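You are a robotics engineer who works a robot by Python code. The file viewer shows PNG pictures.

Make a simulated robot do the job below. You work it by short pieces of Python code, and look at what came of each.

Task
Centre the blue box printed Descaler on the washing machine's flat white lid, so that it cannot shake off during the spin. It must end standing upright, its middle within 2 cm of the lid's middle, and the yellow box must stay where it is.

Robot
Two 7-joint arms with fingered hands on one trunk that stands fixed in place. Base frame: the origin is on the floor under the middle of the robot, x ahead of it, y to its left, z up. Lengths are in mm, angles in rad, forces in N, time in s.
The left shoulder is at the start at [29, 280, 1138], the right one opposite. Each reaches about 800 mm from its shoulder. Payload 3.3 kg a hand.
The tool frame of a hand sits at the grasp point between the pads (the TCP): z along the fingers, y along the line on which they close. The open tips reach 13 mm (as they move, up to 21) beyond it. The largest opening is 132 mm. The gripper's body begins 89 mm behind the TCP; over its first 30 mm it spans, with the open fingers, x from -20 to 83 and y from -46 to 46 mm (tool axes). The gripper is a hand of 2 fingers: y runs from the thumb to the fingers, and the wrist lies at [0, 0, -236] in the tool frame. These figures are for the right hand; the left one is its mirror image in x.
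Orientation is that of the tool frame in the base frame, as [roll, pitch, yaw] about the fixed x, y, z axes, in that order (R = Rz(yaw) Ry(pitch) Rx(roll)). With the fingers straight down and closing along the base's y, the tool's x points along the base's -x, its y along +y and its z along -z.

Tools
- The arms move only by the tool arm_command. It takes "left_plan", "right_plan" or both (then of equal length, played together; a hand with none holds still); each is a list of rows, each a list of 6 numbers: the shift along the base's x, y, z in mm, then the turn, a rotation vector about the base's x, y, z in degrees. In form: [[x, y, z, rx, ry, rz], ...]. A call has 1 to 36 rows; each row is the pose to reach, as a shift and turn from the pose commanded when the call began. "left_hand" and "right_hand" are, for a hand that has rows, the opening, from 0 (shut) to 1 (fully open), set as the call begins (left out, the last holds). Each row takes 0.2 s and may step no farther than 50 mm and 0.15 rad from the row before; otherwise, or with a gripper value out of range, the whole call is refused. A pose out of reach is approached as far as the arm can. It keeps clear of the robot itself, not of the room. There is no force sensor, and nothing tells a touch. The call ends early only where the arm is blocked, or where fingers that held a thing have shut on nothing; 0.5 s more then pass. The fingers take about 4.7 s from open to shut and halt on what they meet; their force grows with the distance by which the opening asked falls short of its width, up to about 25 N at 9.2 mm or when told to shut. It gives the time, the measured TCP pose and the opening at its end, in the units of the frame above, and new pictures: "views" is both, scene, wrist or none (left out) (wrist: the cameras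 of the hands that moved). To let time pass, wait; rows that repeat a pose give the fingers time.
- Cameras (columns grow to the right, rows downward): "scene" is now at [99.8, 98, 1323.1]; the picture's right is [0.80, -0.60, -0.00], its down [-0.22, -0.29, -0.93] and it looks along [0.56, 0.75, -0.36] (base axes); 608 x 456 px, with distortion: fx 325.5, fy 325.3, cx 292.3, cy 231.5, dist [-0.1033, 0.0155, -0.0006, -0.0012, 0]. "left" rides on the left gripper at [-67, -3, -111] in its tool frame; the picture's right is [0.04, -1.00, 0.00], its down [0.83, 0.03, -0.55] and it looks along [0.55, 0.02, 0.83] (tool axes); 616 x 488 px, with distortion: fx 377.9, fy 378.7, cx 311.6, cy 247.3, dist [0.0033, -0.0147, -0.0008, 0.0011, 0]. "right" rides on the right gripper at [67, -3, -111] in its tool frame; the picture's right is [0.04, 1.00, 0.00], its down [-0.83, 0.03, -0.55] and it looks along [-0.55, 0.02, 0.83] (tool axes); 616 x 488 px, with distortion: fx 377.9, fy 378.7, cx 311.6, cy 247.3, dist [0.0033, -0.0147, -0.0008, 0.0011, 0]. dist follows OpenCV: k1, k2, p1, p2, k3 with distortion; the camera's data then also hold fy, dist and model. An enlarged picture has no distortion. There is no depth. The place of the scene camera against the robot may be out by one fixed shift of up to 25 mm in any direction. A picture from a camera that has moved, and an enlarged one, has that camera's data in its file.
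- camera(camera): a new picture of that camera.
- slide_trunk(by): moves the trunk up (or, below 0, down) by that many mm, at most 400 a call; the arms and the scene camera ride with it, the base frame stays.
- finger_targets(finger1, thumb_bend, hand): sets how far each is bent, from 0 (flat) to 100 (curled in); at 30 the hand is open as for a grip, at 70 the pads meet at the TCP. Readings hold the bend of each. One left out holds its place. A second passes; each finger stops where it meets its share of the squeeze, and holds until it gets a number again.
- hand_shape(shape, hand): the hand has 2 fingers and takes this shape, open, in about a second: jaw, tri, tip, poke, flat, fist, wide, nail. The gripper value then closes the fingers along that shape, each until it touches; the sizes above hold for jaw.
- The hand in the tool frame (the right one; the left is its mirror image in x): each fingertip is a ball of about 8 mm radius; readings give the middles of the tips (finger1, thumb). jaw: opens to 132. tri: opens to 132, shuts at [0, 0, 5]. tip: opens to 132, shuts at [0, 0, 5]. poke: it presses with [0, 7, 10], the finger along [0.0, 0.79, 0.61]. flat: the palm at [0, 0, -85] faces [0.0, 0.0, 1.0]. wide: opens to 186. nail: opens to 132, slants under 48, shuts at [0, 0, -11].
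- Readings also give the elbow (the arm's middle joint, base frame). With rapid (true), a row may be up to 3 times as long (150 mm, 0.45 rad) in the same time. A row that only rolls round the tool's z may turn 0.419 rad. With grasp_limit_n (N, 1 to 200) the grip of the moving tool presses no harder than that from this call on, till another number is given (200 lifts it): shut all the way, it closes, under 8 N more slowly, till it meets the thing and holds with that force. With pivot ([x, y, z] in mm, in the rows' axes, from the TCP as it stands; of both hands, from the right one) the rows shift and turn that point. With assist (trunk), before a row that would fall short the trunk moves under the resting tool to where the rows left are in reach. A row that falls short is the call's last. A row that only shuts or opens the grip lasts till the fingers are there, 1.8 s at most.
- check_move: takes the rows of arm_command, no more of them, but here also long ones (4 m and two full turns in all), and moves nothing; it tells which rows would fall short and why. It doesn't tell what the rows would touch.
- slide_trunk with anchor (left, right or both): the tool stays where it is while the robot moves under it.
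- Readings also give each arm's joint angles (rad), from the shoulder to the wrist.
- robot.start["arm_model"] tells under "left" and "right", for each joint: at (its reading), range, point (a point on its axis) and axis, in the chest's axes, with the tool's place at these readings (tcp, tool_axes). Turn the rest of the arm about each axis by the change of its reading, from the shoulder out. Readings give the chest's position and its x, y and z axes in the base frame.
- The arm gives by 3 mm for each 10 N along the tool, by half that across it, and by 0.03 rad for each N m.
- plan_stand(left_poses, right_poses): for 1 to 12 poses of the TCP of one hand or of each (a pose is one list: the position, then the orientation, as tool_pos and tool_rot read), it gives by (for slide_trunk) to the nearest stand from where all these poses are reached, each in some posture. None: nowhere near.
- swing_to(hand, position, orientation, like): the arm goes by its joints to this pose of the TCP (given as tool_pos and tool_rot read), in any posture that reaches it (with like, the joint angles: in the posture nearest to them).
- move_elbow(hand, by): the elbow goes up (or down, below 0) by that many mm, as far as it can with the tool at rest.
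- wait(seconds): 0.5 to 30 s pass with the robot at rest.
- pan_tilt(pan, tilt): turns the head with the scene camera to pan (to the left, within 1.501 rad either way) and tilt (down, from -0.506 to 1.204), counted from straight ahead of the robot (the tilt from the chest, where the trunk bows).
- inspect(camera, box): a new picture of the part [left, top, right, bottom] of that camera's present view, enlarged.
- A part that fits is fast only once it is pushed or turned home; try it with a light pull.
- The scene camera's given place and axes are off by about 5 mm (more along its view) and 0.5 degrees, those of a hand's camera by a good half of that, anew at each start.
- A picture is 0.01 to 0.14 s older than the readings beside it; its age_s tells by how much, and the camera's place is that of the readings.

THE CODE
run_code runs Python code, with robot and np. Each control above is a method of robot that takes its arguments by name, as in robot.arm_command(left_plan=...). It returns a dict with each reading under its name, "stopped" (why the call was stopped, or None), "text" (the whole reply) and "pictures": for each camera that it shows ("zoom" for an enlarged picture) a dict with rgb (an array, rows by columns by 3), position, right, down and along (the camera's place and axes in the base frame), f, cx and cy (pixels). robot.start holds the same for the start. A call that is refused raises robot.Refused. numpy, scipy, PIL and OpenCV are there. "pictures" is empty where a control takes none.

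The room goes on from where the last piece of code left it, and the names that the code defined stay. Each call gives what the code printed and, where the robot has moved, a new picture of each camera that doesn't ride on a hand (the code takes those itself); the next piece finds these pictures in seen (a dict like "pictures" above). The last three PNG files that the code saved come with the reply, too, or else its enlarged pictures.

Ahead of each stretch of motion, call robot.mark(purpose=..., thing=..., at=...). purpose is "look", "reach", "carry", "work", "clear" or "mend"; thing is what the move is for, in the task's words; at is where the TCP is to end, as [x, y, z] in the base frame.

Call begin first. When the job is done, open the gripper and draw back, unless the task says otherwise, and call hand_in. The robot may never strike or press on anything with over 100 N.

Request:
begin()

```text
The code runs in /workdir/runs/start0.
time: 0.0
left_tool_pos: [377.1, 423.4, 1167.5]
left_tool_rot: [-3.141, -0.002, 3.141]
left_finger_gap: 132.0
left_shape: jaw
left_bend: [30.0, 30.0]
left_fingertips: [[-0.5, 74.9, 5.4], [-0.1, -75.1, 5.3]]
left_joint angles: [2.777, 0.183, 2.498, 1.152, 1.41, 1.463, -0.82]
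left_elbow: [161.1, 350.3, 1387.8]
right_tool_pos: [283.3, 1.6, 1092.4]
right_tool_rot: [-3.14, 0.0, 3.142]
right_finger_gap: 131.9
right_shape: jaw
right_bend: [30.0, 30.0]
right_fingertips: [[-0.3, 74.1, 5.0], [0.1, -74.5, 5.1]]
right_joint angles: [2.545, -0.178, -1.641, 1.422, -1.461, 0.939, 1.621]
right_elbow: [196.4, -196.5, 1361.1]
trunk travel left (down, up): [-420.0, 341.0]
chest position: [12.6, 1.2, 1137.6]
chest axes: [[0.9989, -0.0001, -0.0471], [0.0, 1.0, -0.0018], [0.0471, 0.0018, 0.9989]]
head pan, tilt: [0.927, 0.363]
at 0 s; pictures: scene
```

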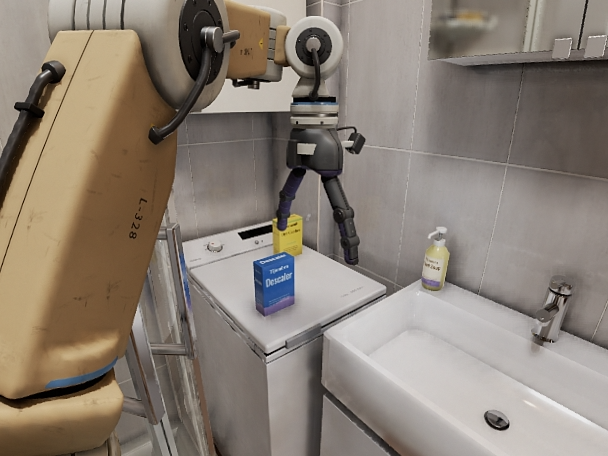

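```python
from PIL import Image
import json
print(robot.start.keys())
print(robot.start['text'])
print(robot.start['arm_model'])
def save(p,n): Image.fromarray(p['rgb']).save(n)
def info(p): return {k:(v if k!='rgb' else v.shape) for k,v in p.items()}
s0=robot.camera(camera='scene')['pictures']['scene']; print(info(s0))
l0=robot.camera(camera='left')['pictures']['left']; print(info(l0)); save(l0,'l0.png')
z0=robot.inspect(camera='scene',box=[170,190,410,370])['pictures']['zoom']; print(info(z0)); save(z0,'z0.png')
r0=robot.camera(camera='right')['pictures']['right']; print(info(r0)); save(r0,'r0.png')
```

```text
dict_keys(['stopped', 'text', 'time', 'left_tool_pos', 'left_tool_rot', 'left_finger_gap', 'left_shape', 'left_bend', 'left_fingertips', 'left_joint angles', 'left_elbow', 'right_tool_pos', 'right_tool_rot', 'right_finger_gap', 'right_shape', 'right_bend', 'right_fingertips', 'right_joint angles', 'right_elbow', 'trunk travel left (down, up)', 'chest position', 'chest axes', 'head pan, tilt', 'pictures', 'arm_model'])
time: 0.0
left_tool_pos: [377.1, 423.4, 1167.5]
left_tool_rot: [-3.141, -0.002, 3.141]
left_finger_gap: 132.0
left_shape: jaw
left_bend: [30.0, 30.0]
left_fingertips: [[-0.5, 74.9, 5.4], [-0.1, -75.1, 5.3]]
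left_joint angles: [2.777, 0.183, 2.498, 1.152, 1.41, 1.463, -0.82]
left_elbow: [161.1, 350.3, 1387.8]
right_tool_pos: [283.3, 1.6, 1092.4]
right_tool_rot: [-3.14, 0.0, 3.142]
right_finger_gap: 131.9
right_shape: jaw
right_bend: [30.0, 30.0]
right_fingertips: [[-0.3, 74.1, 5.0], [0.1, -74.5, 5.1]]
right_joint angles: [2.545, -0.178, -1.641, 1.422, -1.461, 0.939, 1.621]
right_elbow: [196.4, -196.5, 1361.1]
trunk travel left (down, up): [-420.0, 341.0]
chest position: [12.6, 1.2, 1137.6]
chest axes: [[0.9989, -0.0001, -0.0471], [0.0, 1.0, -0.0018], [0.0471, 0.0018, 0.9989]]
head pan, tilt: [0.927, 0.363]
{'left': {'at': [2.77595, 0.18309, 2.49757, 1.15227, 1.41092, 1.46346, -0.81961], 'range': [[-1.15192, 2.96706], [-0.40143, 2.56563], [-2.56563, 2.56563], [0.03491, 2.51327], [-1.46608, 1.46608], [-2.00713, 2.00713], [-3.00197, 3.00197]], 'point': [[16.3, 212.2, 1.2], [16.3, 278.2, 1.3], [46.8, 294.0, 81.7], [137.9, 347.5, 258.2], [295.1, 466.9, 290.8], [346.9, 418.9, 285.6], [349.5, 419.0, 230.7]], 'axis': [[0.0001, -1.0, -0.0018], [-0.935, -0.0007, 0.3546], [-0.3487, -0.1806, -0.9197], [-0.6131, 0.7861, 0.0781], [-0.0305, 0.0752, -0.9967], [0.6818, 0.7308, 0.0343], [-0.048, -0.0021, 0.9988]], 'slides': [False, False, False, False, False, False, False], 'tcp': [358.2, 419.3, 49.6], 'tool_axes': [[-0.9988, 0.0002, -0.048], [0.0001, 1.0, 0.0021], [0.048, 0.0021, -0.9988]]}, 'right': {'at': [2.54539, -0.17767, -1.64009, 1.42262, -1.46154, 0.93811, 1.62159], 'range': [[-1.15192, 2.96706], [-0.40143, 2.56563], [-2.56563, 2.56563], [0.03491, 2.51327], [-1.46608, 1.46608], [-2.00713, 2.00713], [-3.00197, 3.00197]], 'point': [[16.4, -216.2, 0.5], [16.4, -282.2, 0.3], [64.5, -266.9, 71.7], [175.4, -203.4, 232.9], [199.0, -5.1, 244.5], [258.0, -2.1, 205.5], [260.7, -2.0, 150.6]], 'axis':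 [[0.0001, -1.0, -0.0018], [0.8292, 0.0011, -0.559], [0.5502, 0.1753, 0.8165], [-0.834, 0.0672, 0.5476], [0.5502, 0.0284, 0.8345], [-0.0507, 0.9987, -0.0006], [0.0491, 0.0019, -0.9988]], 'slides': [False, False, False, False, False, False, False], 'tcp': [269.6, -1.6, -30.5], 'tool_axes': [[-0.9988, 0.0001, -0.0491], [0.0, 1.0, 0.0019], [0.0491, 0.0019, -0.9988]]}}
{'position': array([  99.8,   98. , 1323.1]), 'right': array([ 0.7998, -0.6002, -0.0015]), 'down': array([-0.2162, -0.2859, -0.9336]), 'along': array([ 0.5599,  0.747 , -0.3584]), 'f': 325.5, 'cx': 292.3, 'cy': 231.5, 'fy': 325.3, 'dist': array([-0.1033,  0.0155, -0.0006, -0.0012,  0.    ]), 'model': 'radial', 'age_s': 0.038, 'rgb': (456, 608, 3)}
{'position': array([ 444.6,  421.5, 1278.9]), 'right': array([-4.090e-02, -9.992e-01,  8.000e-04]), 'down': array([-0.8317,  0.0345,  0.5542]), 'along': array([-0.5537,  0.022 , -0.8324]), 'f': 377.9, 'cx': 311.6, 'cy': 247.3, 'fy': 378.7, 'dist': array([ 0.0033, -0.0147, -0.0008,  0.0011,  0.    ]), 'model': 'radial', 'age_s': 0.044, 'rgb': (488, 616, 3)}
{'position': array([  99.8,   98. , 1323.1]), 'right': array([ 0.7998, -0.6002, -0.0015]), 'down': array([-0.2162, -0.2859, -0.9336]), 'along': array([ 0.5599,  0.747 , -0.3584]), 'f': 796.3, 'cx': 309.2, 'cy': 103.0, 'age_s': 0.038, 'rgb': (454, 608, 3)}
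{'position': array([ 2.1710e+02, -6.0000e-01,  1.2041e+03]), 'right': array([-4.070e-02,  9.992e-01, -4.000e-04]), 'down': array([0.8329, 0.0341, 0.5524]), 'along': array([ 0.552 ,  0.0222, -0.8336]), 'f': 377.9, 'cx': 311.6, 'cy': 247.3, 'fy': 378.7, 'dist': array([ 0.0033, -0.0147, -0.0008,  0.0011,  0.    ]), 'model': 'radial', 'age_s': 0.037, 'rgb': (488, 616, 3)}
at 0 s; pictures: l0.png, z0.png, r0.png
```

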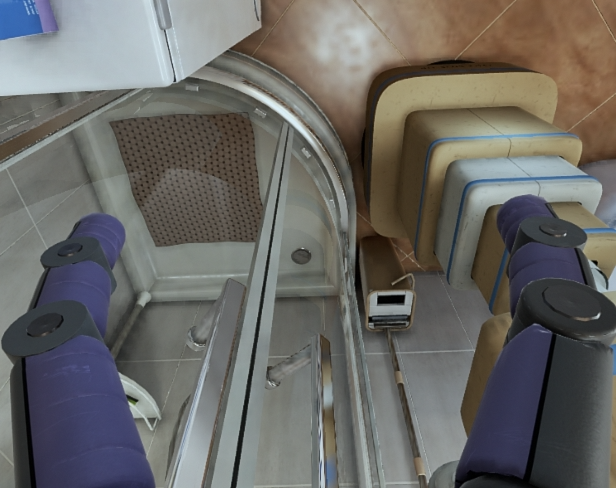

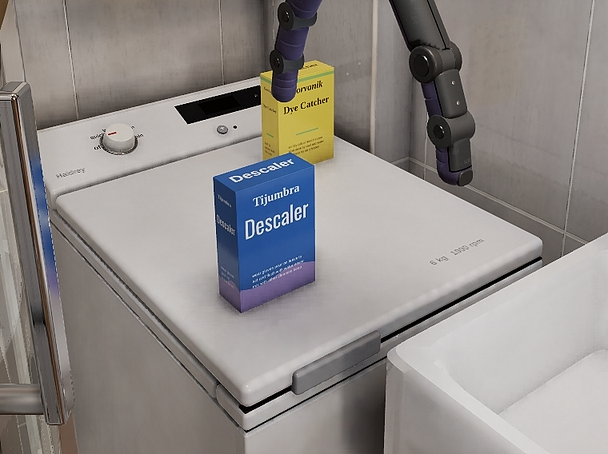

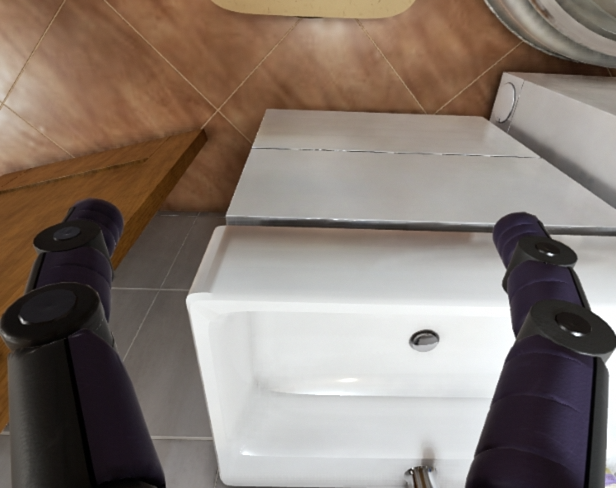

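```python
za=robot.inspect(camera='scene',box=[235,235,335,325])['pictures']['zoom']; print(info(za)); save(za,'za.png')
zb=robot.inspect(camera='scene',box=[230,295,340,380])['pictures']['zoom']; print(info(zb)); save(zb,'zb.png')
zc=robot.inspect(camera='left',box=[0,0,220,130])['pictures']['zoom']; print(info(zc)); save(zc,'zc.png')
```

```text
{'position': array([  99.8,   98. , 1323.1]), 'right': array([ 0.7998, -0.6002, -0.0015]), 'down': array([-0.2162, -0.2859, -0.9336]), 'along': array([ 0.5599,  0.747 , -0.3584]), 'f': 1621.0, 'cx': 340.5, 'cy': -17.3, 'age_s': 0.038, 'rgb': (454, 608, 3)}
{'position': array([  99.8,   98. , 1323.1]), 'right': array([ 0.7998, -0.6002, -0.0015]), 'down': array([-0.2162, -0.2859, -0.9336]), 'along': array([ 0.5599,  0.747 , -0.3584]), 'f': 1666.2, 'cx': 341.8, 'cy': -326.7, 'age_s': 0.038, 'rgb': (454, 608, 3)}
{'position': array([ 444.6,  421.5, 1278.9]), 'right': array([-4.090e-02, -9.992e-01,  8.000e-04]), 'down': array([-0.8317,  0.0345,  0.5542]), 'along': array([-0.5537,  0.022 , -0.8324]), 'f': 1031.7, 'cx': 866.1, 'cy': 686.9, 'age_s': 0.044, 'rgb': (488, 616, 3)}
at 0 s; pictures: za.png, zb.png, zc.png
```

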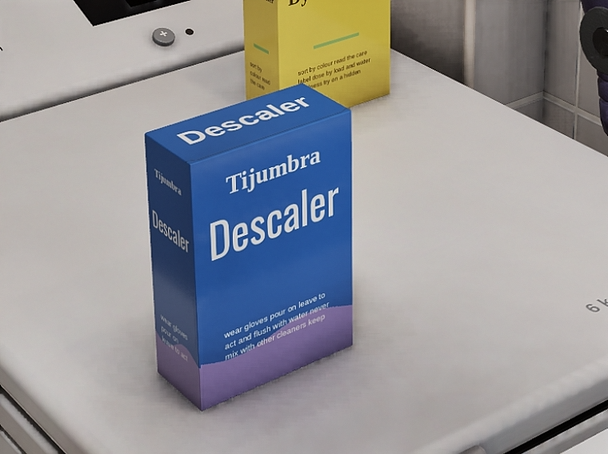

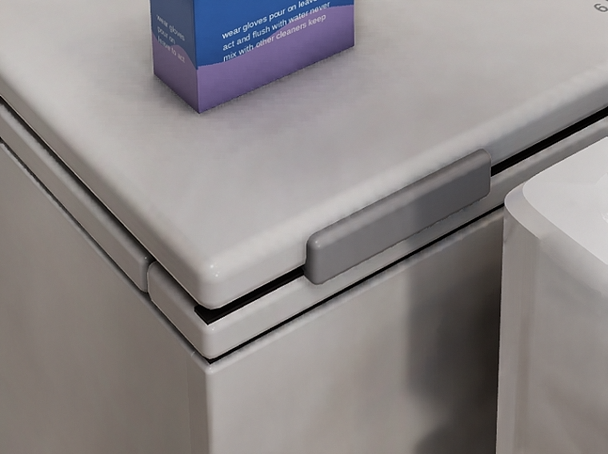

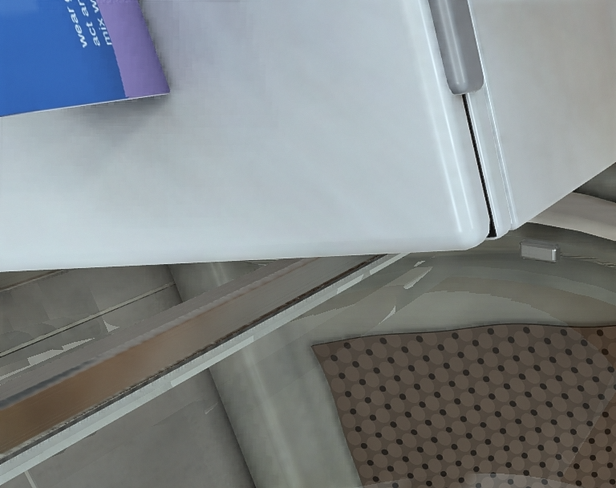

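```python
import cv2
def ray(p,u,v):
    if 'dist' in p:
        K=np.array([[p['f'],0,p['cx']],[0,p.get('fy',p['f']),p['cy']],[0,0,1]])
        x,y=cv2.undistortPoints(np.array([[[u,v]]],float),K,np.array(p['dist']))[0,0]
    else: x,y=(u-p['cx'])/p['f'],(v-p['cy'])/p['f']
    d=x*p['right']+y*p['down']+p['along']
    return np.array(p['position']),d/np.linalg.norm(d)
def onz(p,u,v,z):
    o,d=ray(p,u,v); return o+d*(z-o[2])/d[2]
def tri(*obs):
    A=np.zeros((3,3));b=np.zeros(3);R=[ray(*o) for o in obs]
    for o,d in R:
        M=np.eye(3)-np.outer(d,d);A+=M;b+=M@o
    X=np.linalg.solve(A,b)
    return X,[float(np.linalg.norm(np.cross(X-o,d))) for o,d in R]
def proj(p,X):
    d=np.array(X,float)-p['position'];c=np.array([d@p['right'],d@p['down'],d@p['along']])
    if 'dist' in p:
        K=np.array([[p['f'],0,p['cx']],[0,p.get('fy',p['f']),p['cy']],[0,0,1]])
        return cv2.projectPoints(c[None],np.zeros(3),np.zeros(3),K,np.array(p['dist']))[0][0,0]
    return np.array([p['cx']+p['f']*c[0]/c[2],p['cy']+p['f']*c[1]/c[2]])
np.set_printoptions(precision=1,suppress=True)
print(tri((za,202,411),(zc,169,93)))
print(tri((za,200,364),(zc,127,97)))
print(tri((zb,213,272),(zc,462,238)))
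print(tri((zb,314,243),(zc,455,88)))
for z in (850,870,890):
    print(z)
    for n,uv in dict(fl=(246,388),fr=(541,240),bl=(57,197)).items(): print(n,onz(z0,*uv,z))
    for uv in [(202,411),(353,345),(158,371)]: print(onz(za,*uv,z))
zd=robot.inspect(camera='scene',box=[175,205,325,300])['pictures']['zoom'];save(zd,'zd.png')
ze=robot.inspect(camera='scene',box=[280,220,400,320])['pictures']['zoom'];save(ze,'ze.png')
```

```text
(array([431.5, 661.6, 858.7]), [7.199251721433948, 7.199251721434035])
(array([431.7, 660.9, 885.2]), [6.58459989726175, 6.584599897261778])
(array([380.3, 571.9, 855.5]), [7.746637605852987, 7.746637605853076])
(array([428.1, 565.5, 848.8]), [6.041736790981924, 6.0417367909819255])
850
fl [386.1 571.  850. ]
fr [787.9 574.4 850. ]
bl [ 383.9 1010.9  850. ]
[439.6 663.2 850. ]
[531.7 664.  850. ]
[439.7 704.6 850. ]
870
fl [374. 551. 870.]
fr [758.8 554.3 870. ]
bl [371.8 972.3 870. ]
[425.2 639.3 870. ]
[513.5 640.1 870. ]
[425.3 679.  870. ]
890
fl [361.9 531.  890. ]
fr [729.7 534.1 890. ]
bl [359.8 933.7 890. ]
[410.8 615.4 890. ]
[495.2 616.2 890. ]
[411.  653.3 890. ]
at 0 s; pictures: zd.png, ze.png
```

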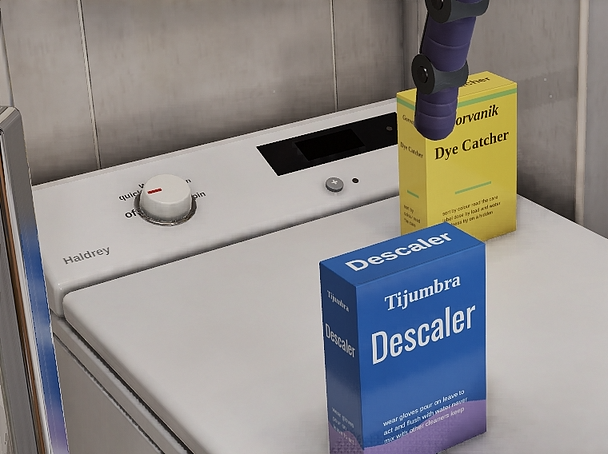

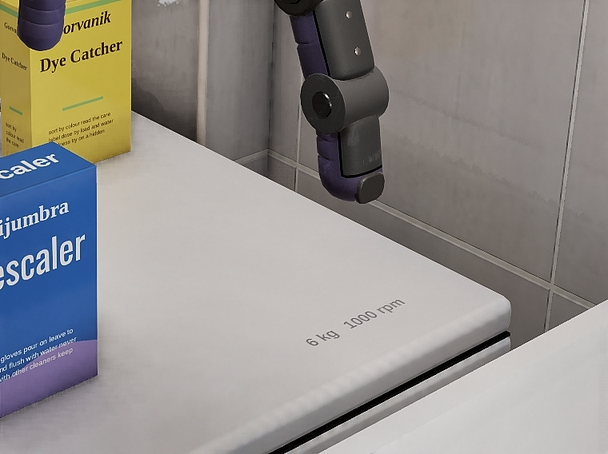

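```python
from scipy.spatial.transform import Rotation as Rot
from PIL import ImageDraw
st=robot.start
def pose(r,h='left'): return np.array(r[h+'_tool_pos']),Rot.from_euler('xyz',r[h+'_tool_rot']).as_matrix()
P0,R0=pose(st)
zf=robot.inspect(camera='scene',box=[255,130,385,280])['pictures']['zoom']
im=Image.fromarray(zf['rgb']).resize((zf['rgb'].shape[1]*2,zf['rgb'].shape[0]*2),Image.LANCZOS);d=ImageDraw.Draw(im)
for t in list(st['left_fingertips'])+[[0,0,-89],[0,0,-138],[-67,-3,-111]]:
    X=P0+R0@np.array(t);u=proj(zf,X)*2;r=8*zf['f']/((X-zf['position'])@zf['along'])*2
    print(X,u,r);d.ellipse([u[0]-r,u[1]-r,u[0]+r,u[1]+r],outline='red')
im.save('zf.png')
def Rtool(az,tilt,flip=False):
    a,t=np.radians(az),np.radians(tilt)
    z=np.array([np.cos(a)*np.cos(t),np.sin(a)*np.cos(t),-np.sin(t)])
    y=np.array([-np.sin(a),np.cos(a),0])*(-1 if flip else 1)
    return np.c_[np.cross(y,z),y,z]
def P6(p,R): return [float(v) for v in list(p)+list(Rot.from_matrix(R).as_euler('xyz'))]
for az in (0,20,45,60,75,90):
    for tilt in (15,30,45,60):
        r=robot.plan_stand(left_poses=[P6([580,790,960],Rtool(az,tilt))])
        print(az,tilt,r['text'][:150].replace('\n',' | '))
```

```text
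[ 377.6  498.3 1162.1] [370.6 524.8] 30.279185796952934
[ 377.1  348.3 1162.2] [786.3 706.6] 38.78893473216822
[ 377.3  423.5 1256.5] [560.5 199.1] 36.72847748896035
[ 377.4  423.5 1305.5] [565.8 -38.2] 38.3147110275997
[ 444.3  420.4 1278.4] [791.9  77.7] 34.487886694424596
0 15 by: None
0 30 by: None
0 45 by: None
0 60 by: None
20 15 by: None
20 30 by: None
20 45 by: None
20 60 by: None
45 15 by: -100.0
45 30 by: None
45 45 by: None
45 60 by: None
60 15 by: -200.0
60 30 by: None
60 45 by: None
60 60 by: None
75 15 by: None
75 30 by: None
75 45 by: None
75 60 by: None
90 15 by: None
90 30 by: None
90 45 by: None
90 60 by: None
at 0 s; pictures: scene, zf.png
```

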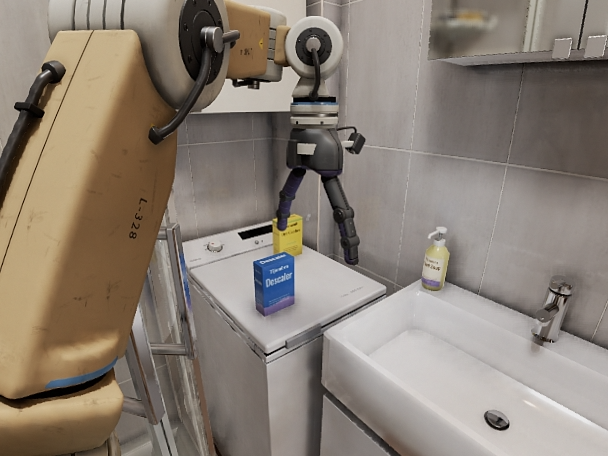

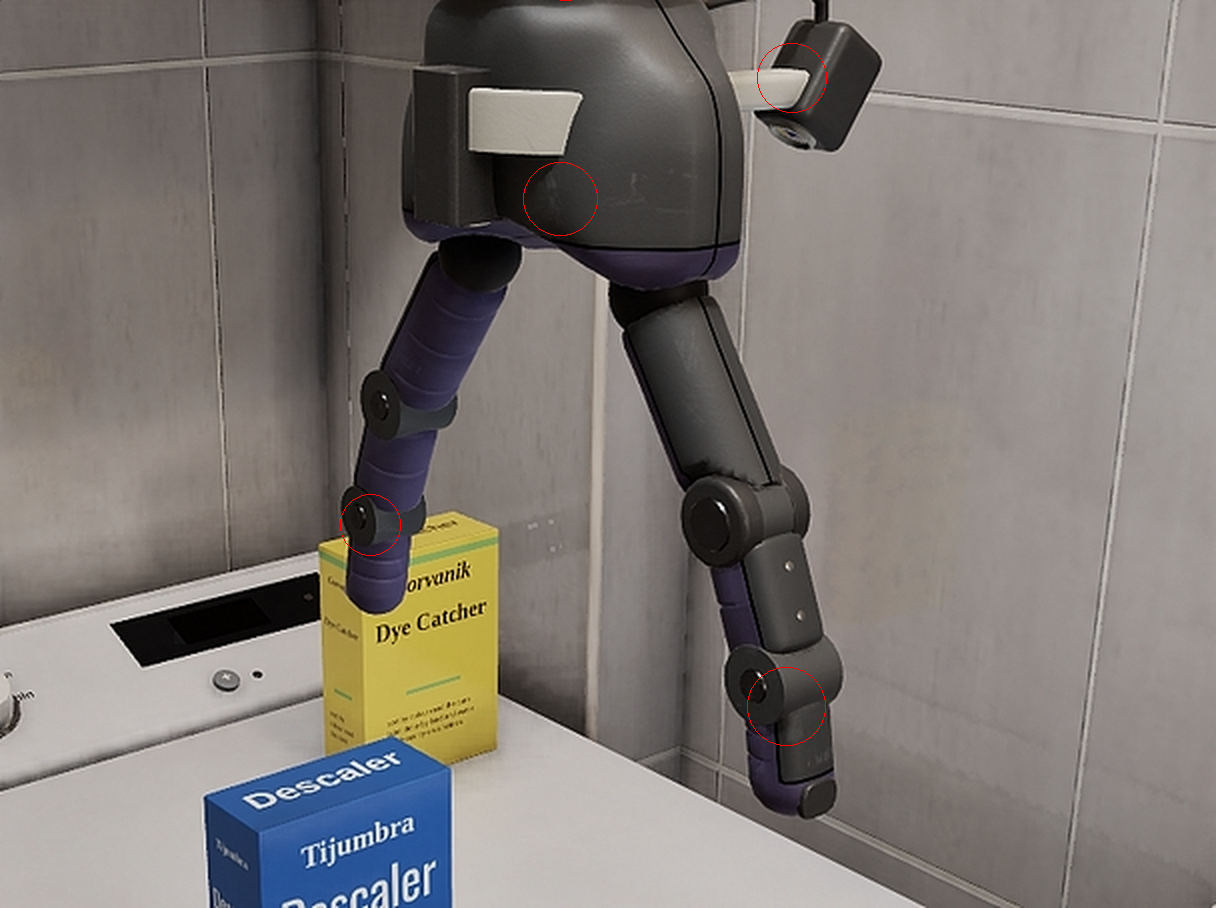

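```python
zg=robot.inspect(camera='scene',box=[440,260,608,456])['pictures']['zoom'];save(zg,'zg.png')
zh=robot.inspect(camera='right',box=[340,300,560,488])['pictures']['zoom'];save(zh,'zh.png')
zi=robot.inspect(camera='scene',box=[90,190,260,456])['pictures']['zoom'];Image.fromarray(zi['rgb']).resize((zi['rgb'].shape[1]*2,zi['rgb'].shape[0]*2),Image.LANCZOS).save('zi.png')
```

```text
at 0 s; pictures: zg.png, zh.png, zi.png
```

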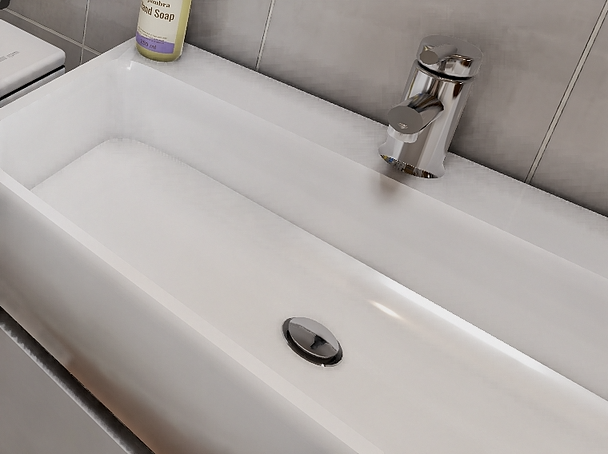

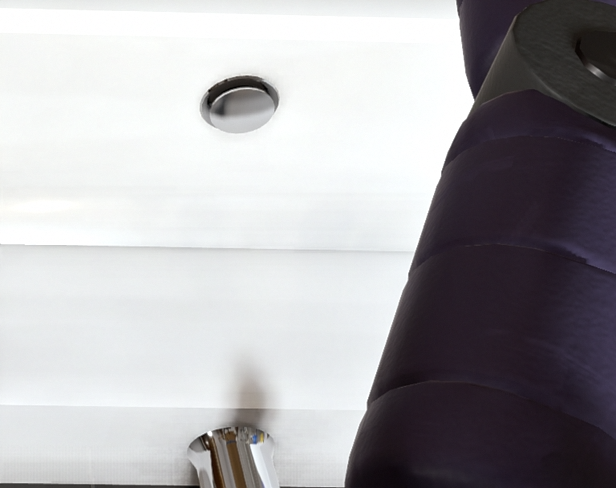

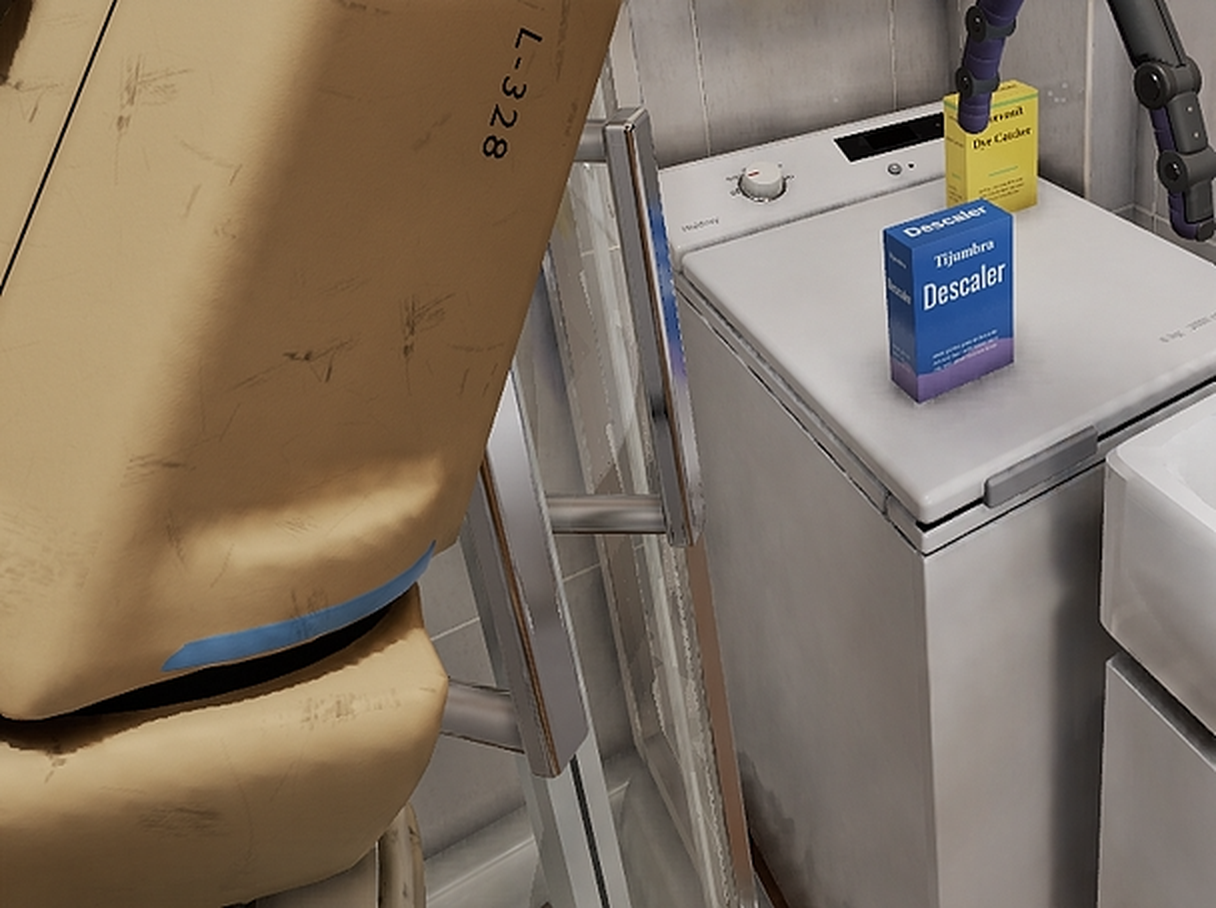

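```python
from scipy.optimize import least_squares
def adj(p,dx):
    q=dict(p);R=Rot.from_rotvec(np.radians(dx[3:6])).as_matrix()
    q['position']=p['position']+dx[:3]
    for k in('right','down','along'):q[k]=R@p[k]
    return q
known=[((377.6,498.3,1162.1),zf,(377/2,584/2)),((377.1,348.3,1162.2),zf,(788/2,778/2)),((444.6,421.5,1278.9),zf,(790/2,133/2))]
pairs=[((za,202,411),(zc,169,93),'l'),((za,200,364),(zc,127,97),'l'),((zb,213,272),(zc,462,238),'l'),((zb,314,243),(zc,455,88),'l'),((zg,312,341),(zh,239,103),'r'),((zg,313,337),(zh,242,109),'r')]
def res(x):
    out=list(x[:3]/15)+list(x[3:6]/0.4)+list(x[6:9]/2.5)+list(x[9:12]/0.25)+list(x[12:15]/2.5)+list(x[15:18]/0.25)
    for X,p,uv in known:
        o,d=ray(adj(p,x[:6]),*uv);out+=list(np.cross(np.array(X)-o,d)/1.5)
    for a,b,h in pairs:
        o1,d1=ray(adj(a[0],x[:6]),*a[1:]);o2,d2=ray(adj(b[0],x[6:12] if h=='l' else x[12:18]),*b[1:])
        n=np.cross(d1,d2);out.append((o2-o1)@n/np.linalg.norm(n)/1.5)
    return np.array(out)
s=least_squares(res,np.zeros(18));cal=s.x;print(cal,s.fun)
S=lambda p:adj(p,cal[:6]);Lc=lambda p:adj(p,cal[6:12])
for a,b,h in pairs[:4]: print(tri((S(a[0]),*a[1:]),(Lc(b[0]),*b[1:])))
print('handleA',tri((S(zi),685/2,540/2),(Lc(l0),236,283)))
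print('handleB',tri((S(zi),555/2,770/2),(Lc(l0),323,338)))
for z in (860,870,880):
    print(z)
    for n,uv in dict(fl=(246,388),fr=(541,240),bl=(57,197)).items(): print(n,onz(S(z0),*uv,z))
    for uv in [(202,411),(353,345),(158,371),(390,95)]: print(onz(S(za),*uv,z))
print('tray')
for uv in [(215,65),(270,85),(310,130),(335,180),(345,240)]: print(onz(Lc(l0),*uv,100))
```

```text
[ 4.1  4.6 12.6  0.4  0.3  0.   1.4 -1.7 -0.5 -0.1 -0.1  0.  -0.1  0.
 -0.1 -0.   0.   0. ] [ 0.3  0.3  0.8  0.9  0.6  0.1  0.6 -0.7 -0.2 -0.5 -0.5  0.1 -0.   0.
 -0.  -0.   0.   0.  -0.3  0.1 -0.4  0.1  0.3  0.6  0.3 -0.3  0.3  0.
 -0.8  1.4 -0.1  0.  -0. ]
(array([430.5, 653.1, 879.5]), [0.008189712029032159, 0.00818971202908057])
(array([430.6, 652.2, 905.4]), [0.6019832599621822, 0.6019832599621232])
(array([381.5, 567.6, 874.5]), [1.0631837379900848, 1.0631837379899238])
(array([427.5, 560.5, 869.7]), [0.06611840205685383, 0.06611840205680498])
handleA (array([210.4, 504.6, 982.9]), [0.5293871803099963, 0.5293871803100184])
handleB (array([129.2, 419.2, 983.3]), [0.23149408116082887, 0.2314940811608222])
860
fl [390.3 583.1 860. ]
fr [793.1 585.1 860. ]
bl [ 389.3 1032.5  860. ]
[444.4 676.6 860. ]
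[537.1 677.  860. ]
[444.7 718.8 860. ]
[744.1 906.6 860. ]
870
fl [384.3 573.  870. ]
fr [778.6 574.9 870. ]
bl [ 383.3 1012.9  870. ]
[437.2 664.6 870. ]
[528. 665. 870.]
[437.6 705.8 870. ]
[730.6 889.7 870. ]
880
fl [378.3 562.9 880. ]
fr [764.2 564.8 880. ]
bl [377.3 993.4 880. ]
[430.1 652.5 880. ]
[518.9 652.9 880. ]
[430.4 692.9 880. ]
[717.2 872.8 880. ]
tray
[295.4 696.9 100. ]
[236.1 546.4 100. ]
[101.3 435.4 100. ]
[-68.  358.9 100. ]
[-306.9  323.4  100. ]
at 0 s; pictures: none, as the robot has not moved
```

```python
am=st['arm_model']['left'];q0=np.array(am['at']);rng=np.array(am['range']);pts=np.array(am['point']);axs=np.array(am['axis'])
C0=np.array(st['chest position']);CA=np.array(st['chest axes']).T
def fk(q,dz=0):
    R=np.eye(3);t=np.zeros(3);P=[]
    for i in range(7):
        P.append(R@pts[i]+t)
        Ri=Rot.from_rotvec(axs[i]/np.linalg.norm(axs[i])*(q[i]-q0[i])).as_matrix()
        t=R@(pts[i]-Ri@pts[i])+t;R=R@Ri
    P.append(R@np.array(am['tcp'])+t)
    P=np.array(P)@CA.T+C0+[0,0,dz]
    return P,CA@R@np.array(am['tool_axes']).T
print(fk(q0))
# heights
def height(p,u,v,xy):
    o,d=ray(p,u,v);t=((np.array(xy)-o[:2])@d[:2])/(d[:2]@d[:2]);return o+t*d
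print('handleA top',height(S(zi),628/2,115/2,(210,505)))
print('box top',height(S(za),193,165,(430.5,653)),height(S(za),351,109,(519.3,653.4)),height(S(za),145,132,(430.8,693.5)))
def segd(a,b,c,d,n=15):
    A=a+np.linspace(0,1,n)[:,None]*(b-a);u=d-c
    t=np.clip((A-c)@u/(u@u),0,1);return np.min(np.linalg.norm(A-c-t[:,None]*u,axis=1))
H=[(np.array([210,505,980.]),np.array([210,505,1190.])),(np.array([129,419,980.]),np.array([129,419,1190.]))]
def clear(P): return min(segd(P[i],P[j],*h) for i,j in((2,3),(3,4),(4,5),(5,7)) for h in H)
def ik(p,R,qs,dz=0,w=0.5):
    def f(q):
        P,Rq=fk(q,dz);return np.r_[P[-1]-p,300*Rot.from_matrix(Rq@R.T).as_rotvec(),w*(q-qs)]
    s=least_squares(f,np.clip(qs,rng[:,0]+.011,rng[:,1]-.011),bounds=(rng[:,0]+.01,rng[:,1]-.01));return s.x,np.linalg.norm(s.fun[:6])
np.set_printoptions(precision=2,suppress=True,linewidth=160)
for dz in (0,-60,-120):
  for az in (55,62,68,75):
    for tilt in (10,20):
        q,e=ik(np.array([572,780,975]),Rtool(az,tilt),np.array([1.6,.4,1.8,.6,0,0,0]),dz);P,_=fk(q,dz)
        print(dz,az,tilt,'err %.1f'%e,q,'elbow',P[3].round(),'clr %.0f'%clear(P))
```

```text
(array([[  28.9,  213.4, 1137.6],
       [  28.9,  279.4, 1137.6],
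       [  63.2,  295.3, 1216.5],
       [ 162.5,  349.2, 1388.4],
       [ 321.1,  468.6, 1413.3],
       [ 372.6,  420.6, 1405.8],
       [ 372.6,  420.6, 1350.8],
       [ 372.7,  420.6, 1169.5]]), array([[-1.,  0.,  0.],
       [ 0.,  1.,  0.],
       [-0.,  0., -1.]]))
handleA top [ 213.   504.2 1198.2]
box top [ 431.3  652.5 1008. ] [ 519.2  653.5 1009.2] [ 431.1  693.4 1008.3]
0 55 10 err 0.0 [ 1.44  0.2   1.82  0.91 -0.1  -0.17 -0.02] elbow [ 303.  365. 1082.] clr 109
0 55 20 err 0.0 [ 1.56  0.24  1.78  0.88  0.18 -0.14 -0.13] elbow [ 304.  376. 1115.] clr 105
0 62 10 err 0.0 [ 1.43  0.21  1.82  0.79 -0.1   0.06 -0.01] elbow [ 302.  367. 1081.] clr 108
0 62 20 err 0.0 [ 1.55  0.25  1.8   0.76  0.15  0.09 -0.09] elbow [ 303.  378. 1114.] clr 103
0 68 10 err 0.0 [ 1.42  0.26  1.81  0.61 -0.09  0.3   0.01] elbow [ 297.  380. 1078.] clr 101
0 68 20 err 0.0 [ 1.54  0.3   1.83  0.58  0.13  0.32 -0.06] elbow [ 298.  391. 1110.] clr 96
0 75 10 err 5.5 [1.38 0.41 1.72 0.2  0.   0.66 0.13] elbow [ 277.  422. 1075.] clr 77
0 75 20 err 5.8 [ 1.49  0.44  1.99  0.2   0.    0.66 -0.15] elbow [ 278.  427. 1095.] clr 74
-60 55 10 err 0.0 [ 1.57  0.17  1.75  1.01  0.02 -0.21 -0.1 ] elbow [ 311.  355. 1061.] clr 115
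-60 55 20 err 0.0 [ 1.69  0.22  1.71  0.92  0.29 -0.13 -0.21] elbow [ 306.  372. 1093.] clr 107
-60 62 10 err 0.0 [ 1.57  0.17  1.76  0.91  0.    0.01 -0.07] elbow [ 311.  355. 1060.] clr 115
-60 62 20 err 0.0 [ 1.68  0.23  1.74  0.82  0.25  0.09 -0.16] elbow [ 306.  372. 1092.] clr 107
-60 68 10 err 0.0 [ 1.56  0.2   1.76  0.76 -0.01  0.23 -0.06] elbow [ 308.  364. 1057.] clr 111
-60 68 20 err 0.0 [ 1.68  0.27  1.78  0.66  0.21  0.31 -0.12] elbow [ 302.  383. 1088.] clr 101
-60 75 10 err 0.0 [ 1.53  0.32  1.76  0.42 -0.01  0.56 -0.03] elbow [ 296.  396. 1050.] clr 94
-60 75 20 err 1.0 [ 1.62  0.44  2.02  0.2   0.    0.71 -0.28] elbow [ 281.  428. 1066.] clr 74
-120 55 10 err 0.0 [ 1.7   0.16  1.67  1.04  0.15 -0.21 -0.17] elbow [ 311.  352. 1038.] clr 117
-120 55 20 err 0.0 [ 1.81  0.24  1.65  0.89  0.4  -0.07 -0.27] elbow [ 301.  375. 1070.] clr 105
-120 62 10 err 0.0 [ 1.69  0.15  1.69  0.94  0.11  0.01 -0.14] elbow [ 312.  352. 1036.] clr 117
-120 62 20 err 0.0 [ 1.81  0.24  1.69  0.79  0.34  0.14 -0.21] elbow [ 301.  376. 1067.] clr 104
-120 68 10 err 0.0 [ 1.68  0.18  1.71  0.8   0.09  0.23 -0.12] elbow [ 310.  359. 1033.] clr 114
-120 68 20 err 0.0 [ 1.8   0.28  1.74  0.63  0.29  0.36 -0.18] elbow [ 297.  387. 1063.] clr 98
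-120 75 10 err 0.0 [ 1.66  0.28  1.73  0.51  0.06  0.54 -0.1 ] elbow [ 301.  386. 1027.] clr 99
-120 75 20 err 1.7 [ 1.74  0.45  2.04  0.2   0.    0.76 -0.41] elbow [ 280.  428. 1037.] clr 74
at 0 s; pictures: none, as the robot has not moved
```

```python
G=np.array([475,673,968.]);Rg=Rtool(90,20)
PRE=G-95*Rg[:,2]
qp,e=ik(PRE,Rg,np.array([1.45,0,1.75,1.2,0.1,0.4,0]));print(qp,e,fk(qp)[0].round())
qg,e=ik(G,Rg,qp);print(qg,e,fk(qg)[0][3],clear(fk(qg)[0]))
for t in np.linspace(0,1,11):
    P,R=fk(q0+t*(qp-q0));print('%.1f'%t,'elb',P[3].round(),'wr',P[5].round(),'tcp',P[-1].round(),'tips',(P[-1]+75*R[:,1]).round(),(P[-1]-75*R[:,1]).round(),'clr %.0f'%clear(P))
def rows_to(Pa,Ra,Pb,Rb,n,ease=True):
    rv=Rot.from_matrix(Rb@Ra.T).as_rotvec();out=[]
    for i in range(1,n+1):
        s=i/n
        if ease:s=0.5*s+0.5*(3*s*s-2*s**3)
        out.append([float(v) for v in np.r_[s*(Pb-Pa),np.degrees(s*rv)]])
    return out
r=robot.check_move(left_plan=rows_to(P0,R0,PRE,Rg,18));print(r)
```

```text
[ 1.87 -0.39  2.27  1.44 -0.34  0.58 -0.15] 0.003690668067540811 [[  29.  213. 1138.]
 [  29.  279. 1138.]
 [ 107.  246. 1158.]
 [ 302.  188. 1189.]
 [ 437.  304. 1096.]
 [ 475.  362. 1081.]
 [ 475.  413. 1063.]
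 [ 475.  584. 1000.]]
[ 1.74 -0.14  2.21  1.24 -0.32  0.49 -0.17] 0.0005968268700770049 [ 320.27  260.89 1156.68] 152.35177231754193
0.0 elb [ 163.  349. 1388.] wr [ 373.  421. 1406.] tcp [ 373.  421. 1170.] tips [ 373.  496. 1170.] [ 373.  346. 1169.] clr 136
0.1 elb [ 186.  333. 1378.] wr [ 405.  414. 1374.] tcp [ 397.  417. 1138.] tips [ 380.  490. 1139.] [ 415.  344. 1137.] clr 137
0.2 elb [ 208.  317. 1366.] wr [ 431.  409. 1340.] tcp [ 420.  421. 1104.] tips [ 386.  488. 1109.] [ 454.  355. 1099.] clr 140
0.3 elb [ 229.  301. 1350.] wr [ 452.  405. 1304.] tcp [ 439.  433. 1070.] tips [ 391.  491. 1079.] [ 486.  376. 1060.] clr 142
0.4 elb [ 248.  285. 1332.] wr [ 468.  401. 1268.] tcp [ 452.  453. 1038.] tips [ 394.  498. 1052.] [ 510.  407. 1023.] clr 146
0.5 elb [ 264.  269. 1311.] wr [ 479.  398. 1232.] tcp [ 461.  477. 1010.] tips [ 396.  510. 1027.] [527. 445. 993.] clr 151
0.6 elb [ 278.  252. 1289.] wr [ 485.  394. 1198.] tcp [466. 505. 990.] tips [ 396.  525. 1008.] [536. 484. 973.] clr 156
0.7 elb [ 289.  236. 1265.] wr [ 487.  388. 1165.] tcp [468. 532. 979.] tips [395. 543. 995.] [541. 522. 963.] clr 161
0.8 elb [ 296.  220. 1240.] wr [ 486.  382. 1135.] tcp [469. 557. 978.] tips [395. 560. 989.] [543. 554. 966.] clr 165
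0.9 elb [ 301.  204. 1215.] wr [ 482.  373. 1107.] tcp [471. 575. 985.] tips [396. 574. 991.] [546. 575. 979.] clr 170
1.0 elb [ 302.  188. 1189.] wr [ 475.  362. 1081.] tcp [ 475.  584. 1000.] tips [ 400.  584. 1000.] [ 550.  584. 1000.] clr 174
{'stopped': None, 'text': "left hand would fall short: row 7, 11, 12, 13, 14, 15, 16, 17, 18 (row 7: the arm would meet the robot's body; short by 9.0 mm and 0.07 rad; another posture of the arm reaches the last pose; with assist the robot looks for a place from which the rows are in reach)\nleft fingertips at the last pose, as now bent (base frame): [[399.0, 587.0, 999.0], [548.0, 587.0, 1000.0]]", 'left hand would fall short': "row 7, 11, 12, 13, 14, 15, 16, 17, 18 (row 7: the arm would meet the robot's body; short by 9.0 mm and 0.07 rad; another posture of the arm reaches the last pose; with assist the robot looks for a place from which the rows are in reach)", 'left fingertips at the last pose, as now bent (base frame)': [[399.0, 587.0, 999.0], [548.0, 587.0, 1000.0]], 'pictures': {}}
at 0 s; pictures: scene
```

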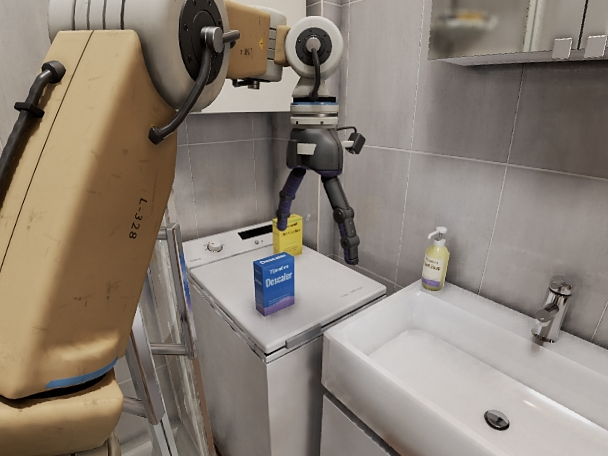

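```python
PRE=G-78*Rg[:,2]
def ik3(p,R,qs,j3):
    def f(q):
        P,Rq=fk(q);return np.r_[P[-1]-p,300*Rot.from_matrix(Rq@R.T).as_rotvec(),100*(q[2]-j3)]
    s=least_squares(f,qs);return s.x,np.linalg.norm(s.fun[:6])
T=np.array([572,780,968.]);Rt=Rtool(65,20)
def follow(q,way):
    cl=1e9
    for (pa,Ra),(pb,Rb) in zip(way[:-1],way[1:]):
        rv=Rot.from_matrix(Rb@Ra.T).as_rotvec()
        for s in np.linspace(0,1,6)[1:]:
            q,e=ik(pa+s*(pb-pa),Rot.from_rotvec(s*rv).as_matrix()@Ra,q);cl=min(cl,clear(fk(q)[0]))
    return q,e,cl
for j3 in (0.9,1.2,1.5,1.8,2.0,2.2,2.35):
    q,e=ik3(PRE,Rg,qp,j3);q2,e2,cl=follow(q,[(PRE,Rg),(G,Rg),(T,Rt)])
    print(q,fk(q)[0][3].round(),'->',q2,fk(q2)[0][3].round(),round(e2,1),round(cl))
```

```text
[ 1.25 -0.31  0.9   1.27  1.07  0.33  0.72] [ 300.  212. 1052.] -> [1.34 0.33 1.05 0.52 0.54 0.03 0.72] [ 290.  398. 1080.] 0.0 91
[ 1.37 -0.4   1.2   1.34  0.79  0.46  0.54] [ 302.  191. 1079.] -> [1.39 0.3  1.29 0.58 0.44 0.11 0.48] [ 294.  391. 1086.] 0.0 96
[ 1.51 -0.44  1.5   1.4   0.48  0.53  0.35] [ 303.  180. 1110.] -> [1.43 0.28 1.45 0.62 0.36 0.14 0.32] [ 297.  387. 1091.] 0.0 98
[ 1.65 -0.44  1.8   1.42  0.17  0.57  0.16] [ 304.  180. 1140.] -> [ 1.53  0.27  1.82  0.67  0.13  0.2  -0.06] [ 300.  385. 1108.] 0.0 100
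[ 1.74 -0.42  2.    1.43 -0.05  0.58  0.03] [ 305.  185. 1161.] -> [ 1.56  0.28  1.91  0.68  0.07  0.2  -0.16] [ 300.  385. 1112.] 0.0 99
[ 1.82 -0.37  2.2   1.42 -0.28  0.56 -0.11] [ 306.  197. 1179.] -> [ 1.6   0.3   2.07  0.68 -0.04  0.21 -0.32] [ 300.  388. 1119.] 0.0 98
[ 1.88 -0.32  2.35  1.4  -0.45  0.54 -0.22] [ 307.  208. 1192.] -> [ 1.63  0.32  2.19  0.67 -0.12  0.2  -0.44] [ 299.  392. 1124.] 0.0 95
at 0 s; pictures: none, as the robot has not moved
```

```python
PRE=np.array([463,594,998.]);Rp=Rtool(81,20)
qp,e=ik3(PRE,Rp,qp,1.9);print(qp,e)
ok=True
for t in np.linspace(0,1,11):
    P,R=fk(q0+t*(qp-q0));print('%.1f'%t,'elb',P[3].round(),'tcp',P[-1].round(),'clr %.0f'%clear(P))
    ok&=clear(P)>120 and P[-1][2]>960 and P[-1][1]<605
assert ok and qp[1]>-0.39
robot.mark(purpose='reach',thing='blue box printed Descaler',at=[475,673,968])
p=P6(PRE,Rp)
r=robot.swing_to(hand='left',position=p[:3],orientation=p[3:],like=[float(v) for v in qp]);print(r['text'])
l1=robot.camera(camera='left')['pictures']['left'];Image.fromarray(l1['rgb']).resize((1232,976),Image.LANCZOS).save('l1.png')
```

```text
[ 1.72 -0.53  1.9   1.69  0.06  0.27  0.04] 3.976952603085278e-13
0.0 elb [ 163.  349. 1388.] tcp [ 373.  421. 1170.] clr 136
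0.1 elb [ 189.  330. 1377.] tcp [ 392.  415. 1130.] clr 138
0.2 elb [ 214.  311. 1362.] tcp [ 409.  420. 1088.] clr 141
0.3 elb [ 237.  291. 1343.] tcp [ 422.  434. 1048.] clr 146
0.4 elb [ 257.  271. 1321.] tcp [ 430.  457. 1013.] clr 151
0.5 elb [ 273.  251. 1296.] tcp [433. 486. 984.] clr 157
0.6 elb [ 286.  231. 1270.] tcp [435. 517. 966.] clr 163
0.7 elb [ 294.  212. 1242.] tcp [436. 548. 960.] clr 169
0.8 elb [ 298.  192. 1213.] tcp [440. 573. 964.] clr 174
0.9 elb [ 297.  173. 1184.] tcp [449. 590. 978.] clr 180
1.0 elb [ 293.  154. 1156.] tcp [463. 594. 998.] clr 186
Traceback (most recent call last):
  File "code10", line 8, in <module>
    assert ok and qp[1]>-0.39
           ^^^^^^^^^^^^^^^^^^
AssertionError
at 0 s; pictures: none, as the robot has not moved
```

```python
for PRE,az,tl in (([477,606,992],90,20),([477,606,992],93,20),([478,606,992],95,20),([477,608,1000],92,26)):
    for j3 in (1.9,2.1):
        q,e=ik3(np.array(PRE,float),Rtool(az,tl),qp,j3)
        tr=np.array([fk(q0+t*(q-q0))[0][-1] for t in np.linspace(0,1,21)])
        print(PRE,az,tl,q,round(e,1),tr[:,2].min().round(),tr[:,1].max().round())
```

```text
[477, 606, 992] 90 20 [ 1.69 -0.41  1.9   1.4   0.06  0.58  0.09] 0.0 974.0 606.0
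[477, 606, 992] 90 20 [ 1.77 -0.37  2.1   1.4  -0.17  0.57 -0.05] 0.0 971.0 606.0
[477, 606, 992] 93 20 [ 1.68 -0.38  1.9   1.33  0.06  0.67  0.11] 0.0 979.0 606.0
[477, 606, 992] 93 20 [ 1.76 -0.34  2.1   1.32 -0.18  0.66 -0.04] 0.0 976.0 606.0
[478, 606, 992] 95 20 [ 1.68 -0.36  1.9   1.27  0.06  0.74  0.12] 0.0 983.0 606.0
[478, 606, 992] 95 20 [ 1.75 -0.32  2.1   1.27 -0.2   0.73 -0.05] 0.0 979.0 606.0
[477, 608, 1000] 92 26 [ 1.77 -0.36  1.9   1.36  0.18  0.63  0.08] 0.0 987.0 608.0
[477, 608, 1000] 92 26 [ 1.85 -0.32  2.1   1.36 -0.06  0.64 -0.07] 0.0 985.0 608.0
at 0 s; pictures: none, as the robot has not moved
```

```python
PRE=np.array([477,606,992.]);Rp=Rtool(92,20)
qp,e=ik3(PRE,Rp,qp,2.05);print(qp,e)
robot.mark(purpose='reach',thing='blue box printed Descaler',at=[475,673,968])
p=P6(PRE,Rp)
r=robot.swing_to(hand='left',position=p[:3],orientation=p[3:],like=[float(v) for v in qp]);print(r['text'])
def big(p,n,k=2): Image.fromarray(p['rgb']).resize((p['rgb'].shape[1]*k,p['rgb'].shape[0]*k),Image.LANCZOS).save(n)
l1=robot.camera(camera='left')['pictures']['left'];big(l1,'l1.png')
```

```text
[ 1.75 -0.36  2.05  1.35 -0.12  0.64 -0.01] 2.502413316813697e-11
Traceback (most recent call last):
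  File "code12", line 6, in <module>
    r=robot.swing_to(hand='left',position=p[:3],orientation=p[3:],like=[float(v) for v in qp]);print(r['text'])
Refused: it found no way there; nothing moved
at 0 s; pictures: scene
```

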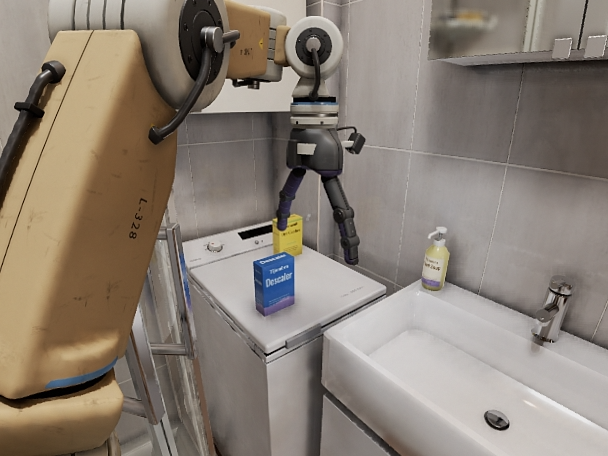

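```python
from scipy.spatial.transform import Slerp
def plan(Pa,Ra,way,steps):
    # way: list of (P,R); steps: rows per leg
    out=[];pp,Rr=Pa,Ra
    for (Pb,Rb),n in zip(way,steps):
        rv=Rot.from_matrix(Rb@Rr.T).as_rotvec()
        for i in range(1,n+1):
            s=i/n;R=Rot.from_rotvec(s*rv).as_matrix()@Rr
            out.append([float(v) for v in np.r_[pp+s*(Pb-pp)-Pa,np.degrees(Rot.from_matrix(R@Ra.T).as_rotvec())]])
        pp,Rr=Pb,Rb
    return out
A=lambda *a:np.array(a,float)
for PRE,tl in ((A(475,645,1050),25),(A(475,630,1050),35),(A(475,660,1060),30),(A(475,630,1060),45),(A(475,615,1010),30)):
    Rp=Rtool(90,tl)
    print(PRE,tl,ik3(PRE,Rp,qp,2.05))
    print(robot.check_move(left_plan=plan(P0,R0,[(PRE,Rp),(G,Rg),(T,Rt)],[16,5,6]))['text'])
    print(robot.plan_stand(left_poses=[P6(PRE,Rp),P6(G,Rg)])['text'])
print(robot.plan_stand(left_poses=[P6(T,Rt)])['text'])
```

```text
[ 475.  645. 1050.] 25 (array([ 1.94, -0.26,  2.05,  1.36, -0.04,  0.58, -0.19]), np.float64(5.678679435366463e-13))
left hand would fall short: row 10 (row 10: the arm would meet the robot's body; short by 16.0 mm and 0.122 rad; another posture of the arm reaches the last pose; with assist the robot looks for a place from which the rows are in reach)
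left fingertips at the last pose, as now bent (base frame): [[505.0, 814.0, 967.0], [640.0, 751.0, 967.0]]
by: -100.0
[ 475.  630. 1050.] 35 (array([ 2.04, -0.22,  2.05,  1.33,  0.15,  0.66, -0.19]), np.float64(4.966269728785757e-14))
every row is in reach
left fingertips at the last pose, as now bent (base frame): [[505.0, 814.0, 967.0], [640.0, 751.0, 967.0]]
by: -100.0
[ 475.  660. 1060.] 30 (array([ 2.  , -0.17,  2.05,  1.29,  0.04,  0.62, -0.24]), np.float64(3.050144042281832e-13))
every row is in reach
left fingertips at the last pose, as now bent (base frame): [[505.0, 814.0, 967.0], [640.0, 751.0, 967.0]]
by: -100.0
[ 475.  630. 1060.] 45 (array([ 2.13, -0.1 ,  2.05,  1.21,  0.34,  0.78, -0.18]), np.float64(5.9783201639165226e-12))
every row is in reach
left fingertips at the last pose, as now bent (base frame): [[505.0, 814.0, 967.0], [640.0, 751.0, 967.0]]
by: 0.0
[ 475.  615. 1010.] 30 (array([ 1.91, -0.31,  2.05,  1.4 ,  0.08,  0.58, -0.08]), np.float64(1.1358929438482606e-11))
left hand would fall short: row 9 (row 9: the arm would meet the robot's body; short by 17.0 mm and 0.122 rad; another posture of the arm reaches the last pose; with assist the robot looks for a place from which the rows are in reach)
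left fingertips at the last pose, as now bent (base frame): [[505.0, 814.0, 967.0], [640.0, 751.0, 967.0]]
by: -100.0
by: -100.0
at 0 s; pictures: scene
```

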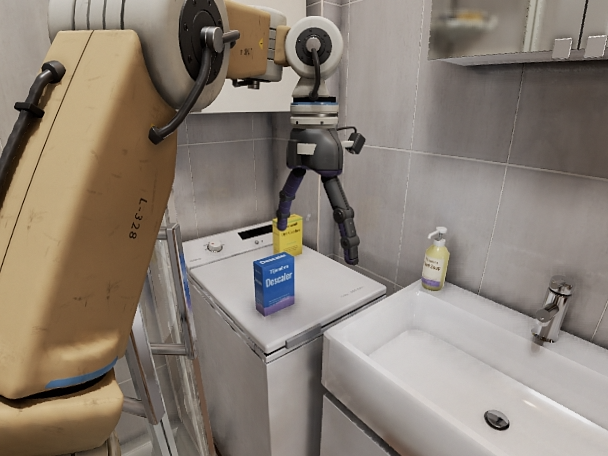

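```python
PRE=A(475,632,1050);Rp=Rtool(90,37)
pl=rows_to(P0,R0,PRE,Rp,16)
c=robot.check_move(left_plan=pl)['text'];print(c)
assert c.startswith('every row')
robot.mark(purpose='reach',thing='blue box printed Descaler',at=[475,673,968])
r=robot.arm_command(left_plan=pl,left_hand=1.0,views='wrist');print(r['text'])
def big(p,n,k=2): Image.fromarray(p['rgb']).resize((p['rgb'].shape[1]*k,p['rgb'].shape[0]*k),Image.LANCZOS).save(n)
l1=robot.camera(camera='left')['pictures']['left'];big(l1,'l1.png')
```

```text
every row is in reach
left fingertips at the last pose, as now bent (base frame): [[399.0, 635.0, 1048.0], [548.0, 635.0, 1048.0]]
time: 4.7
left_tool_pos: [473.0, 632.5, 1050.4]
left_tool_rot: [3.138, 0.925, -1.571]
left_finger_gap: 132.0
left_shape: jaw
left_bend: [30.0, 30.0]
left_fingertips: [[-0.5, 74.9, 5.4], [-0.1, -75.1, 5.3]]
left_joint angles: [2.061, -0.211, 2.026, 1.344, 0.213, 0.66, -0.182]
left_elbow: [297.5, 244.1, 1250.9]
right_tool_pos: [283.5, 1.3, 1092.5]
right_tool_rot: [-3.138, 0.0, 3.142]
right_finger_gap: 131.9
right_shape: jaw
right_bend: [30.0, 30.0]
right_fingertips: [[-0.3, 74.1, 5.0], [0.1, -74.5, 5.1]]
right_joint angles: [2.548, -0.18, -1.641, 1.421, -1.463, 0.941, 1.62]
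right_elbow: [199.0, -198.7, 1362.8]
left joints allow a turn about the tool's z of: [3.665, -3.491]
trunk travel left (down, up): [-420.0, 341.0]
chest position: [13.9, 1.8, 1137.1]
chest axes: [[0.9989, -0.0001, -0.0479], [0.0, 1.0, -0.0014], [0.0479, 0.0014, 0.9989]]
head pan, tilt: [0.927, 0.363]
at 5 s; pictures: scene, l1.png
```

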